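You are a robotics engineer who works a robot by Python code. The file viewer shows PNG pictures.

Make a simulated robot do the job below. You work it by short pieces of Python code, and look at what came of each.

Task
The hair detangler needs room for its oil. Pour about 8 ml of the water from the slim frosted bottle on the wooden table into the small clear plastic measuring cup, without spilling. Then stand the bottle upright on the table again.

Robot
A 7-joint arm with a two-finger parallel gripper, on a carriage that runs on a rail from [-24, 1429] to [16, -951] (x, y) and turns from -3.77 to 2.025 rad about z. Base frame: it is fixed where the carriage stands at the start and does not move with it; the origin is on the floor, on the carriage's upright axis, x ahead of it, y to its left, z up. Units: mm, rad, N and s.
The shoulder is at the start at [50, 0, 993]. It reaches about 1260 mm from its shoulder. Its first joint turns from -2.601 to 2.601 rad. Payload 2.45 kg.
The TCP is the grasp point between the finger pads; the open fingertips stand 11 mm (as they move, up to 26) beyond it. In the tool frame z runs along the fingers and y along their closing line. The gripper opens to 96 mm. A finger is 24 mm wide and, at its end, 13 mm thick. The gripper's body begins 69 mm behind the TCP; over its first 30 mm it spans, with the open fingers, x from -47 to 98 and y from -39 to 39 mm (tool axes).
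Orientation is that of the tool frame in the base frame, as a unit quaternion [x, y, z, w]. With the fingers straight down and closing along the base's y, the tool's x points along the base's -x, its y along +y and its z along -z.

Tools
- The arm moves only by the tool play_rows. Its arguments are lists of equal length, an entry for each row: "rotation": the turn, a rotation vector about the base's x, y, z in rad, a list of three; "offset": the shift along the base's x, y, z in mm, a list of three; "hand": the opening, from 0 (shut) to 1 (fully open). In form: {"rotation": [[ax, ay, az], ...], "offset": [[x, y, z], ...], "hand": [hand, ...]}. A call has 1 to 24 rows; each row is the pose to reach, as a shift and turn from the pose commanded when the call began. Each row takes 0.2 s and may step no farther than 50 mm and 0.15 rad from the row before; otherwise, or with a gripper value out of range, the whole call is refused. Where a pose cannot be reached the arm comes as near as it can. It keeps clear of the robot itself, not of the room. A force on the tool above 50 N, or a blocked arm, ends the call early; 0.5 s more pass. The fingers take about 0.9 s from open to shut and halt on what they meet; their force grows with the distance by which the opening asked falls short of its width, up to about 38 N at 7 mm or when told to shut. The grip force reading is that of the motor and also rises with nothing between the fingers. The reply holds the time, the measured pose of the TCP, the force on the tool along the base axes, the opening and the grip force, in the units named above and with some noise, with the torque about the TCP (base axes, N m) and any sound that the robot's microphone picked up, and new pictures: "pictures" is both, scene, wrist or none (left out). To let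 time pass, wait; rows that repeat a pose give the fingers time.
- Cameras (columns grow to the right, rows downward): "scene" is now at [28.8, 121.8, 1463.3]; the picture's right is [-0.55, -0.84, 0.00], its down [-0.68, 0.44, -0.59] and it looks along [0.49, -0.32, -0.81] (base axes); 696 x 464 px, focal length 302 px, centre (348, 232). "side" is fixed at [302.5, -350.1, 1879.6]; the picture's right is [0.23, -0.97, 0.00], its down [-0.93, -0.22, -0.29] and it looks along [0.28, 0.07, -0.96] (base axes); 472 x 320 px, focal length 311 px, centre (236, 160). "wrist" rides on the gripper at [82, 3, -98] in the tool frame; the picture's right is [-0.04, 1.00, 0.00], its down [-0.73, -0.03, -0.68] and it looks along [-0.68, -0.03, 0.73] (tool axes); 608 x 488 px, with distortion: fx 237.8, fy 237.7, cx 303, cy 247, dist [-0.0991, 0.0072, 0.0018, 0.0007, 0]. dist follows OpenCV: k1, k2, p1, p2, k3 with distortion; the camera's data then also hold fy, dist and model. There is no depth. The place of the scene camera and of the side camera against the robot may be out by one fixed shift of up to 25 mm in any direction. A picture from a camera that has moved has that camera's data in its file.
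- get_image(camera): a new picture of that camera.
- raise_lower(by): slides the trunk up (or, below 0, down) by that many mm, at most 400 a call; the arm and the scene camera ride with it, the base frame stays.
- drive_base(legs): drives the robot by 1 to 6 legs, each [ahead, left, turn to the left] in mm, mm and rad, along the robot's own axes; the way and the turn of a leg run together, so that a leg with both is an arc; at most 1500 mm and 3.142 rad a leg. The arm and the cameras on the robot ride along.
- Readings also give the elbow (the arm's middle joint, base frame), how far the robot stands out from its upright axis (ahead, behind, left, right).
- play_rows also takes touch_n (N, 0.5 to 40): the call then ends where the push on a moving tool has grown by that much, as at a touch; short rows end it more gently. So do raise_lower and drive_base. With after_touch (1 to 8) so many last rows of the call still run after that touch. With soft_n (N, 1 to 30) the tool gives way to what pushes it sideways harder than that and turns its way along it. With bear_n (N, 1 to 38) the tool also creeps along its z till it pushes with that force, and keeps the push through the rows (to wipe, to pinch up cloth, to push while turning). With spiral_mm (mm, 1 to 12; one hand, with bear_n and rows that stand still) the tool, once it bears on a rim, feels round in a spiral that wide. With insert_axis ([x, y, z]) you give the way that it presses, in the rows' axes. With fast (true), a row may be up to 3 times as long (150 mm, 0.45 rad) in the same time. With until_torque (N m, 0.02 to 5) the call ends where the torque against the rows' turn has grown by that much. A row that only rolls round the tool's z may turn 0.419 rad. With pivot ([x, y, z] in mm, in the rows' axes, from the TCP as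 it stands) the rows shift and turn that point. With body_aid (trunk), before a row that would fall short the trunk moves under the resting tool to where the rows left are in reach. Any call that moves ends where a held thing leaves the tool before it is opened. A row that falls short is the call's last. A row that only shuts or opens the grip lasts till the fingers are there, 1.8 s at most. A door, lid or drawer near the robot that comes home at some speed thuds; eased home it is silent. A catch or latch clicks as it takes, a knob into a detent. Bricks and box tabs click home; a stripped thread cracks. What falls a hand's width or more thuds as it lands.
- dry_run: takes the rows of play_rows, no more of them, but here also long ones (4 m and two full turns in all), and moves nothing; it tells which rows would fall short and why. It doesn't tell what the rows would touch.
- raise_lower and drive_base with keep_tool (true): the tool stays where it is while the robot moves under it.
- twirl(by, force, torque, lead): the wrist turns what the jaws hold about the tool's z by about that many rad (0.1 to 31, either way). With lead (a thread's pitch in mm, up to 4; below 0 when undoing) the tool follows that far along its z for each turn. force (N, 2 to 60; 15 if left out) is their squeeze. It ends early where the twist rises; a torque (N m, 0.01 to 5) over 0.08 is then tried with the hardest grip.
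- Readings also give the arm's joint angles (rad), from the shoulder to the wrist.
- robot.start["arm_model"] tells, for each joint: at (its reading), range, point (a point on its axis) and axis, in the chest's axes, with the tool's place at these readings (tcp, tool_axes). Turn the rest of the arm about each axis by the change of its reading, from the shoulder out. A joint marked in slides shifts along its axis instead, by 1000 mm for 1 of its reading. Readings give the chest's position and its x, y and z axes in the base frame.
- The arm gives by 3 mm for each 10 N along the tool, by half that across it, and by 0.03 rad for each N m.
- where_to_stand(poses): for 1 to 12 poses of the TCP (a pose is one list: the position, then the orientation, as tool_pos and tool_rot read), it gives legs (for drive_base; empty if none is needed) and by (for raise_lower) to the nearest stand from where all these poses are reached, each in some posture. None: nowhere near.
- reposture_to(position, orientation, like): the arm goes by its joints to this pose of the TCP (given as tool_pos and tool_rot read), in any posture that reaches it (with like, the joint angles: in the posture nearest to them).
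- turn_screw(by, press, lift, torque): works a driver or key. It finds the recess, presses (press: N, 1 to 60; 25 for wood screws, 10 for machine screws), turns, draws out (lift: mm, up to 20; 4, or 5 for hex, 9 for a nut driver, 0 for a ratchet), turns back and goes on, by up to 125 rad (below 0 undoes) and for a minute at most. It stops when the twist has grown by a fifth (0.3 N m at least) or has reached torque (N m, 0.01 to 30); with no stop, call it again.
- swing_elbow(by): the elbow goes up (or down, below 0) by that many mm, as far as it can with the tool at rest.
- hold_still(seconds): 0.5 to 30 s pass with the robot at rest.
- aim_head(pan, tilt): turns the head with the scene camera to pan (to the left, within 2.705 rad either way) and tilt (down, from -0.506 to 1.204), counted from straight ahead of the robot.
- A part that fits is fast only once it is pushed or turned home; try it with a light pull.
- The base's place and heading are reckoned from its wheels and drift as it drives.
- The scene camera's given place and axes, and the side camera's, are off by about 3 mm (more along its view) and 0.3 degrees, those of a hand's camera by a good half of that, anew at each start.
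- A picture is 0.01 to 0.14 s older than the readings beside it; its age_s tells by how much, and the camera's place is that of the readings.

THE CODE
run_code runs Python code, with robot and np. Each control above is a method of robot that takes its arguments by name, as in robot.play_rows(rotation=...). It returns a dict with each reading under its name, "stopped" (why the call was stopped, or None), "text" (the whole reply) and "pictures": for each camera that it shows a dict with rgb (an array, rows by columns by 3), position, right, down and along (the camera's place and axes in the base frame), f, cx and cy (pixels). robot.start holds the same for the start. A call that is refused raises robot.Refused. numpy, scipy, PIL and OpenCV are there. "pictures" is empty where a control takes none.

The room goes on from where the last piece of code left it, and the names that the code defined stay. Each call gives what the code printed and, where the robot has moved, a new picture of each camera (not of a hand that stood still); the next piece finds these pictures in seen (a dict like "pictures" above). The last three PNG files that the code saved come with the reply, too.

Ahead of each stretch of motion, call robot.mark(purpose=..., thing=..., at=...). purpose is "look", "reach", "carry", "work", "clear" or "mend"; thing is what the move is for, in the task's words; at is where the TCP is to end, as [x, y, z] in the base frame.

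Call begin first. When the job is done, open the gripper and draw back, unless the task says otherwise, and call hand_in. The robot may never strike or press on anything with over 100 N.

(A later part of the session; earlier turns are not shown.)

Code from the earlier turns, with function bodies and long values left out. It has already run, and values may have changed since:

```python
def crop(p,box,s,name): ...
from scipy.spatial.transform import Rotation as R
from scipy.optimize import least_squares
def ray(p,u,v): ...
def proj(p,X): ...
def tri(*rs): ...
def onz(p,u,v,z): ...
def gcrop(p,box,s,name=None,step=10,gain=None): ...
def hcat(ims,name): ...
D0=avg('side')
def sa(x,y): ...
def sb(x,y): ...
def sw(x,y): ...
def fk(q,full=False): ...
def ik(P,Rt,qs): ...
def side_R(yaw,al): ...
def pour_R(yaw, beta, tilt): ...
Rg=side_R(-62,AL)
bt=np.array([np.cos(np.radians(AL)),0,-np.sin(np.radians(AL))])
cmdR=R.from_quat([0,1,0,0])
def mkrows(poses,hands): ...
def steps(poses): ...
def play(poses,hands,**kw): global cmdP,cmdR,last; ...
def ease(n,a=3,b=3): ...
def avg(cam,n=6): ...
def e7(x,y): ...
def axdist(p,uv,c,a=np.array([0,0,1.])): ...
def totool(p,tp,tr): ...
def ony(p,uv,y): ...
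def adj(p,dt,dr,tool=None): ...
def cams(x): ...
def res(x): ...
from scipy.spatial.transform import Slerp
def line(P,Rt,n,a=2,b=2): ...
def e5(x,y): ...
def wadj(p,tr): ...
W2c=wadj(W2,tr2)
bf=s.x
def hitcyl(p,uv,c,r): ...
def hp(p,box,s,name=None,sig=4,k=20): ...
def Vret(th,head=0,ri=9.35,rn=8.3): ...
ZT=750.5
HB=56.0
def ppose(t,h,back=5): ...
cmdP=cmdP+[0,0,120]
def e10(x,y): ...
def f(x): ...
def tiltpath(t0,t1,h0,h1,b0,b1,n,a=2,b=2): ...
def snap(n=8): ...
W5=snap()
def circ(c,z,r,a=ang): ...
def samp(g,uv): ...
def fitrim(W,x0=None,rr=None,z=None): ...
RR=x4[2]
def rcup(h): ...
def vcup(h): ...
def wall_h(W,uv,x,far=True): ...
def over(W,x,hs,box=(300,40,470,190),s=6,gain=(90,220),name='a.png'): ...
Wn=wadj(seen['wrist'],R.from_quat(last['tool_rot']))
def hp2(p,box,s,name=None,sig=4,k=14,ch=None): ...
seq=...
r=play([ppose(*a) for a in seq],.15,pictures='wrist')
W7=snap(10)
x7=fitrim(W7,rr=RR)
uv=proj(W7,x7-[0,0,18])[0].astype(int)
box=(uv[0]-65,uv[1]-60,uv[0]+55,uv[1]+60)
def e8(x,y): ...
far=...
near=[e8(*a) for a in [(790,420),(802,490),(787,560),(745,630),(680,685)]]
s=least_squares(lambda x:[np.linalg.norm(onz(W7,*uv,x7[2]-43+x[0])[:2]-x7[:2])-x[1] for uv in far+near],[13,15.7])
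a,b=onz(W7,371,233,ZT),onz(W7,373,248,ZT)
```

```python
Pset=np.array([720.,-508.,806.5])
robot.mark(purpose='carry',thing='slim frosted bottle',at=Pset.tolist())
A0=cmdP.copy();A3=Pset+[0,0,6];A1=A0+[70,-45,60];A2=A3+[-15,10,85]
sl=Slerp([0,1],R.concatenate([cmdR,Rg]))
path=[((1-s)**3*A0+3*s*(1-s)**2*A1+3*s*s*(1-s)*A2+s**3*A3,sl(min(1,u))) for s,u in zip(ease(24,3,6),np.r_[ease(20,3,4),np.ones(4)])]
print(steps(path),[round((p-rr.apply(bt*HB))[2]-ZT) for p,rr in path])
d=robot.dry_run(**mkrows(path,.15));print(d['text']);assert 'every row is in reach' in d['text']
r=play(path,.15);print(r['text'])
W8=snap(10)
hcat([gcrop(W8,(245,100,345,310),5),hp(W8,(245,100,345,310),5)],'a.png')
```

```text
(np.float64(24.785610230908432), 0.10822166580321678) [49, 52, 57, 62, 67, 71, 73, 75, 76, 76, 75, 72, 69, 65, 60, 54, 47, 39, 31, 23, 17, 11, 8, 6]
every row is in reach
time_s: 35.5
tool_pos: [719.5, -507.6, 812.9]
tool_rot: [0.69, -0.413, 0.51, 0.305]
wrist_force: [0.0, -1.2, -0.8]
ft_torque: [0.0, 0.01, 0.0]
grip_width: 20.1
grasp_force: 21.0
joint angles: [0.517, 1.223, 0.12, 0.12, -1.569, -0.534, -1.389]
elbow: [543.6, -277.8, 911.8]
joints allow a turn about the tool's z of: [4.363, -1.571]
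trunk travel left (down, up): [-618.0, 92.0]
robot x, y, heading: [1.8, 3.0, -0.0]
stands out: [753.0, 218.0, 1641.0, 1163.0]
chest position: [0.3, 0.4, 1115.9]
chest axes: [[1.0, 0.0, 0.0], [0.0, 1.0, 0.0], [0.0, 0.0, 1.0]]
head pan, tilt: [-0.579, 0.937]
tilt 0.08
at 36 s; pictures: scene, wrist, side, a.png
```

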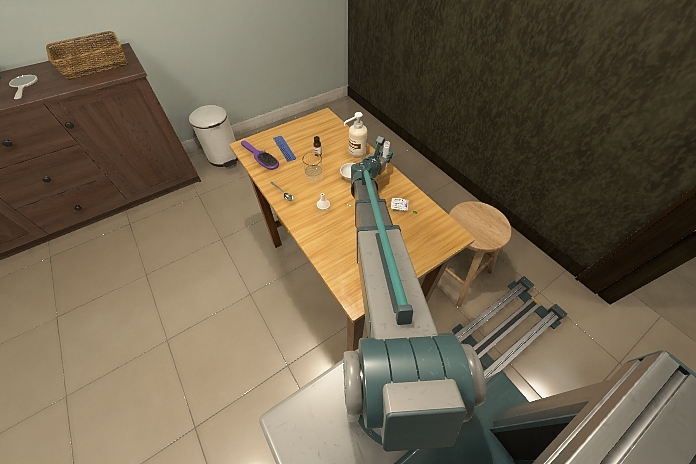

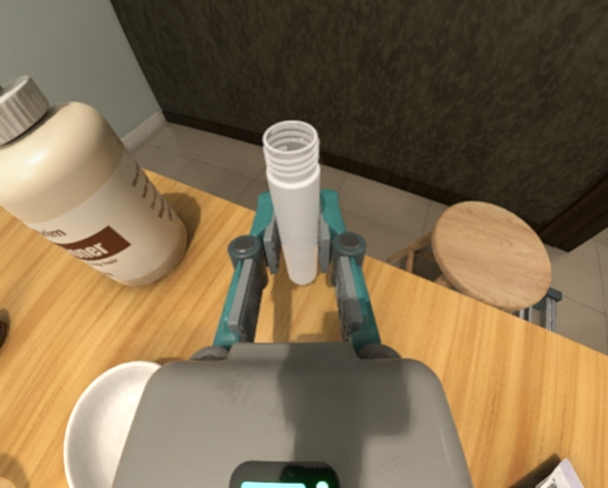

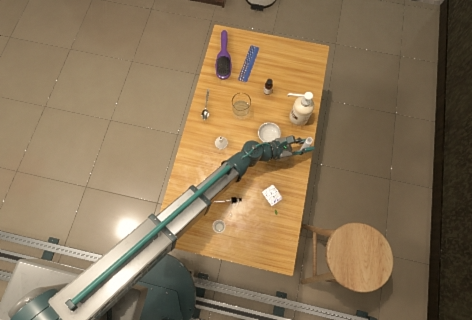

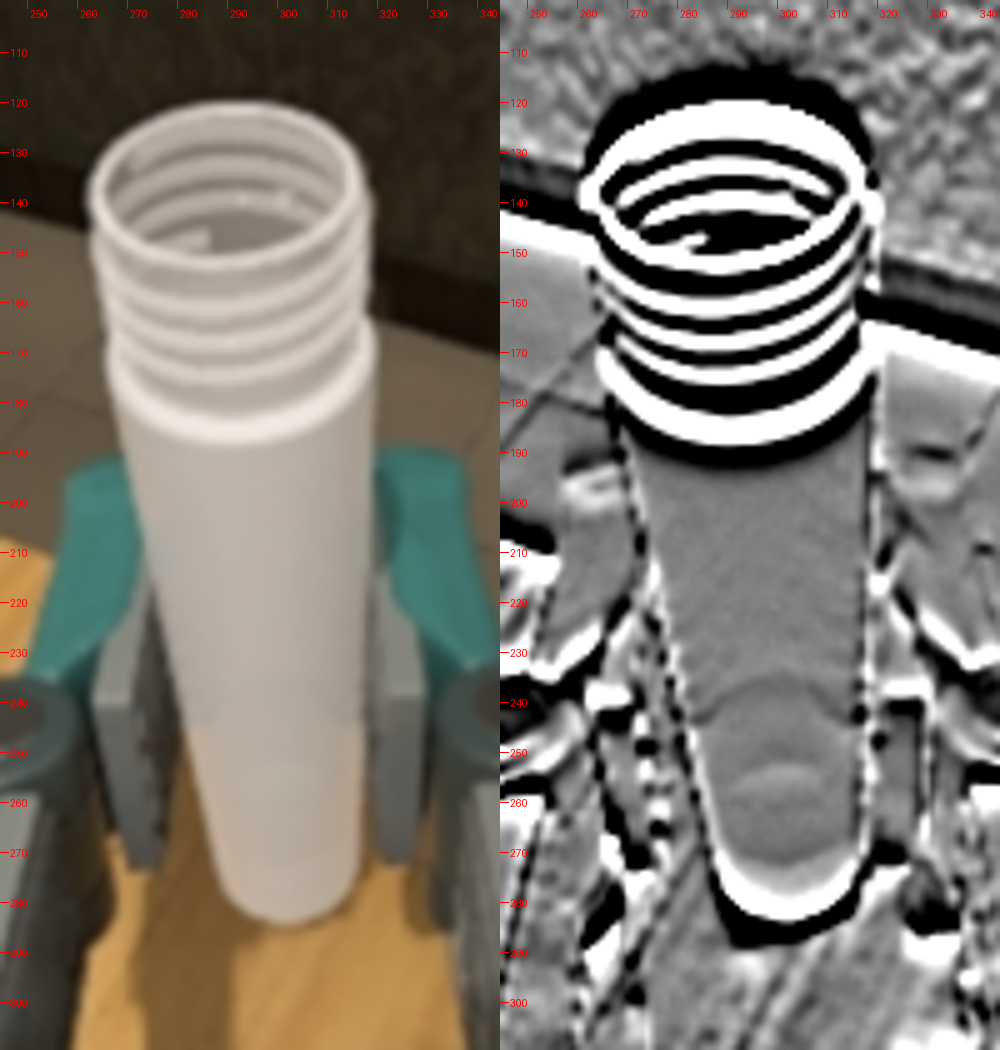

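```python
l0=hitcyl(W2c,(297,207.2+1),bf[:2],9.3)[1]-bf[7];l1=hitcyl(W2c,(300,235.3+.7),bf[:2],9.3)[1]-bf[7];print('levels',l0,l1,'ml out',np.pi*9.3**2*(l0-l1)/1000)
r=play([(np.r_[Pset[:2],z],Rg) for z in (810.5,809,808,807.2,806.5,805.9,805.3)],.15,touch_n=3);print(r['text'])
```

```text
levels 61.03658134810769 33.64297551012021 ml out 7.443290553531629
time_s: 37.2
tool_pos: [719.1, -507.7, 806.0]
tool_rot: [0.69, -0.413, 0.51, 0.305]
wrist_force: [-1.4, 0.7, 1.6]
ft_torque: [0.01, 0.0, -0.03]
grip_width: 20.1
grasp_force: 20.9
joint angles: [0.518, 1.213, 0.12, 0.12, -1.585, -0.534, -1.372]
elbow: [539.6, -279.6, 903.1]
joints allow a turn about the tool's z of: [4.363, -1.571]
trunk travel left (down, up): [-618.0, 92.0]
robot x, y, heading: [1.8, 3.0, -0.0]
stands out: [752.0, 218.0, 1641.0, 1163.0]
chest position: [0.2, 0.5, 1115.9]
chest axes: [[1.0, 0.0, 0.0001], [0.0, 1.0, -0.0001], [-0.0001, 0.0001, 1.0]]
head pan, tilt: [-0.579, 0.937]
at 37 s; pictures: scene, wrist, side
```

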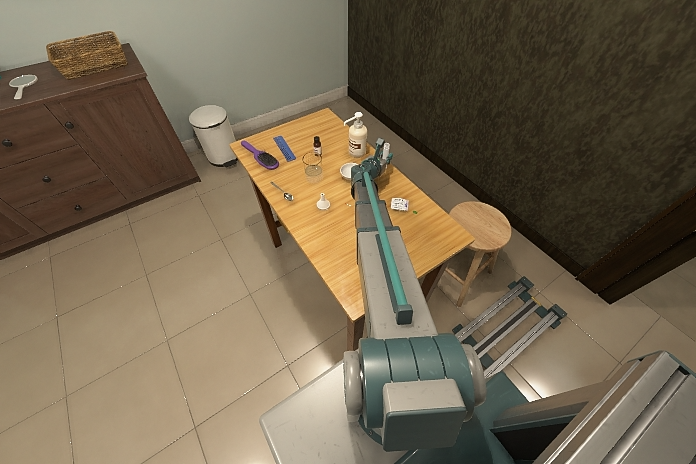

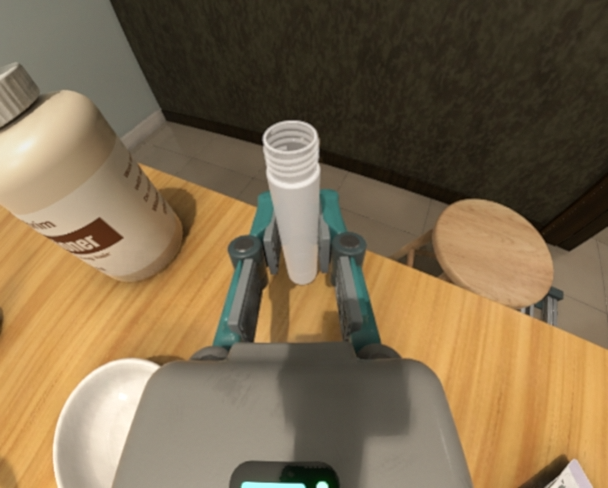

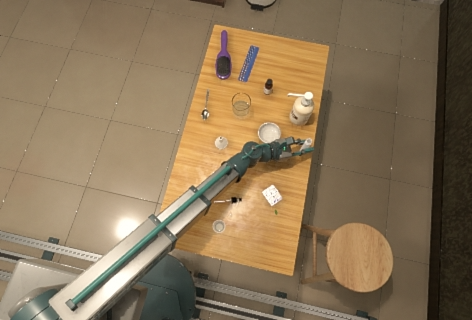

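```python
r=robot.hold_still(seconds=0.5);mf=r.get('mean force',r['wrist_force']);print(mf)
if mf[2]>0.5:
    Pend=cmdP-Rg.apply([0,0,105])+[0,0,70]
    robot.mark(purpose='clear',thing='slim frosted bottle',at=Pend.tolist())
    A0=cmdP.copy();A1=A0-Rg.apply([0,0,60])+[0,0,10]
    path=[(A0,Rg)]*3+[((1-s)**2*A0+2*s*(1-s)*A1+s*s*Pend,Rg) for s in ease(9,3,2)]
    r=play(path,[.21,.27,.42]+list(np.linspace(.52,1,9)));print(r['text'])
    D9=avg('side');S9=avg('scene')
    hcat([gcrop(D0,(150,20,350,280),3,step=50),gcrop(D9,(150,20,350,280),3,step=50)],'a.png')
    gcrop(S9,(290,100,480,290),5,'b.png',step=50)
```

```text
[-0.3, -0.18, 2.49]
time_s: 41.0
tool_pos: [675.5, -417.6, 906.1]
tool_rot: [0.69, -0.415, 0.509, 0.305]
wrist_force: [0.5, -0.4, -0.3]
ft_torque: [-0.01, 0.02, 0.02]
grip_width: 95.9
grasp_force: 0.0
joint angles: [0.421, 1.325, 0.068, 0.068, -1.396, -0.635, -1.56]
elbow: [489.1, -194.5, 993.4]
joints allow a turn about the tool's z of: [4.538, -1.396]
trunk travel left (down, up): [-618.0, 92.0]
robot x, y, heading: [1.8, 3.0, -0.0]
stands out: [734.0, 218.0, 1641.0, 1163.0]
chest position: [0.3, 0.4, 1115.9]
chest axes: [[1.0, 0.0, 0.0], [0.0, 1.0, 0.0], [0.0, 0.0, 1.0]]
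head pan, tilt: [-0.579, 0.937]
at 41 s; pictures: scene, wrist, side, a.png, b.png
```

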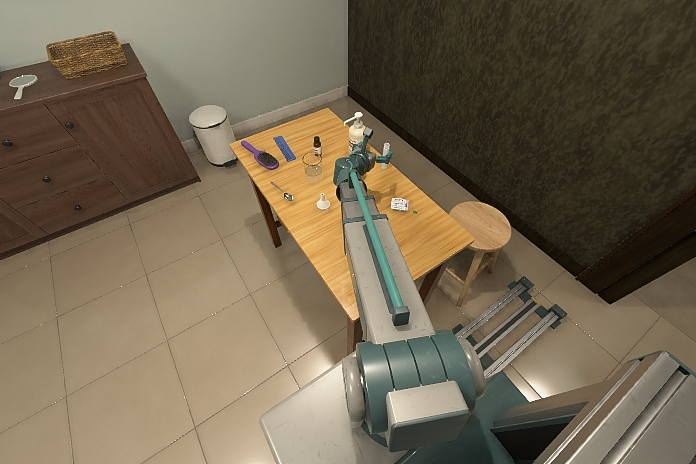

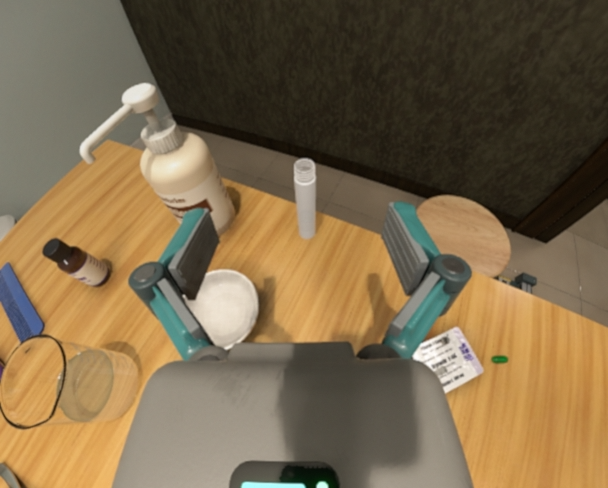

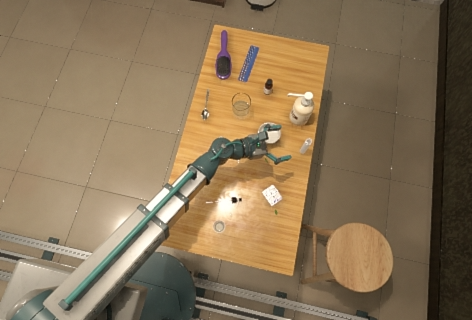

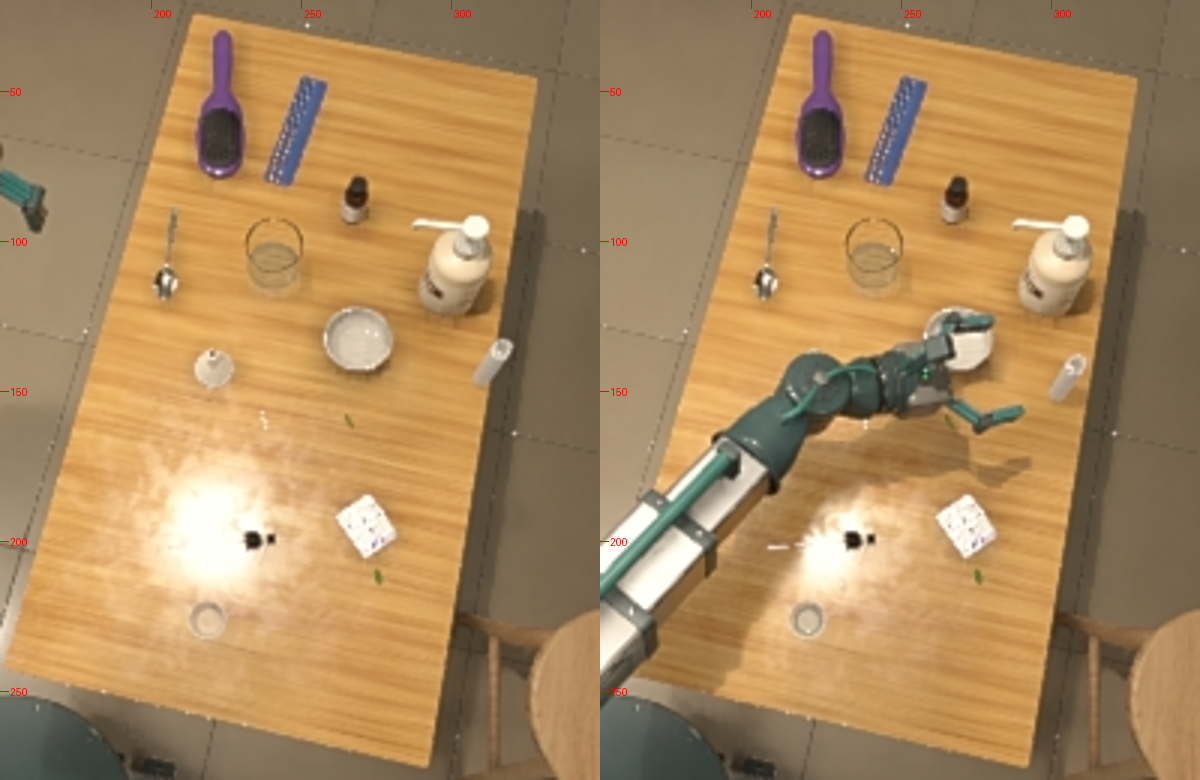

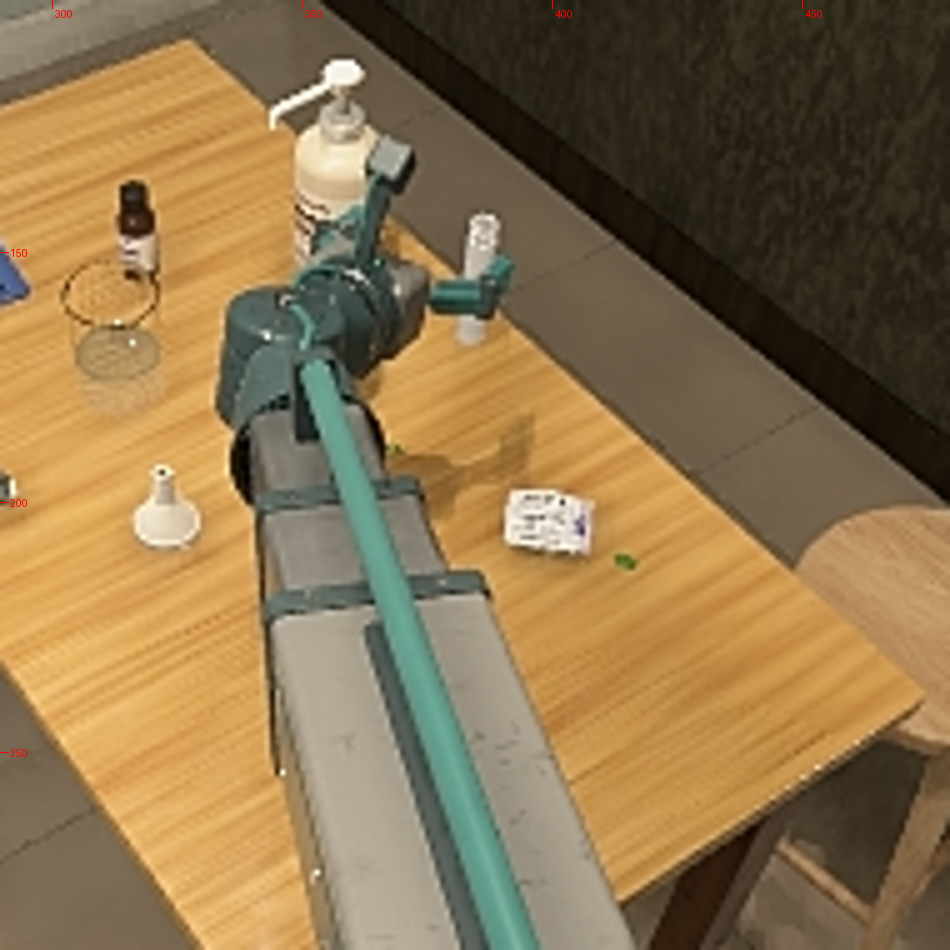

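Request:
hand_in()

```text
Handed in.
```

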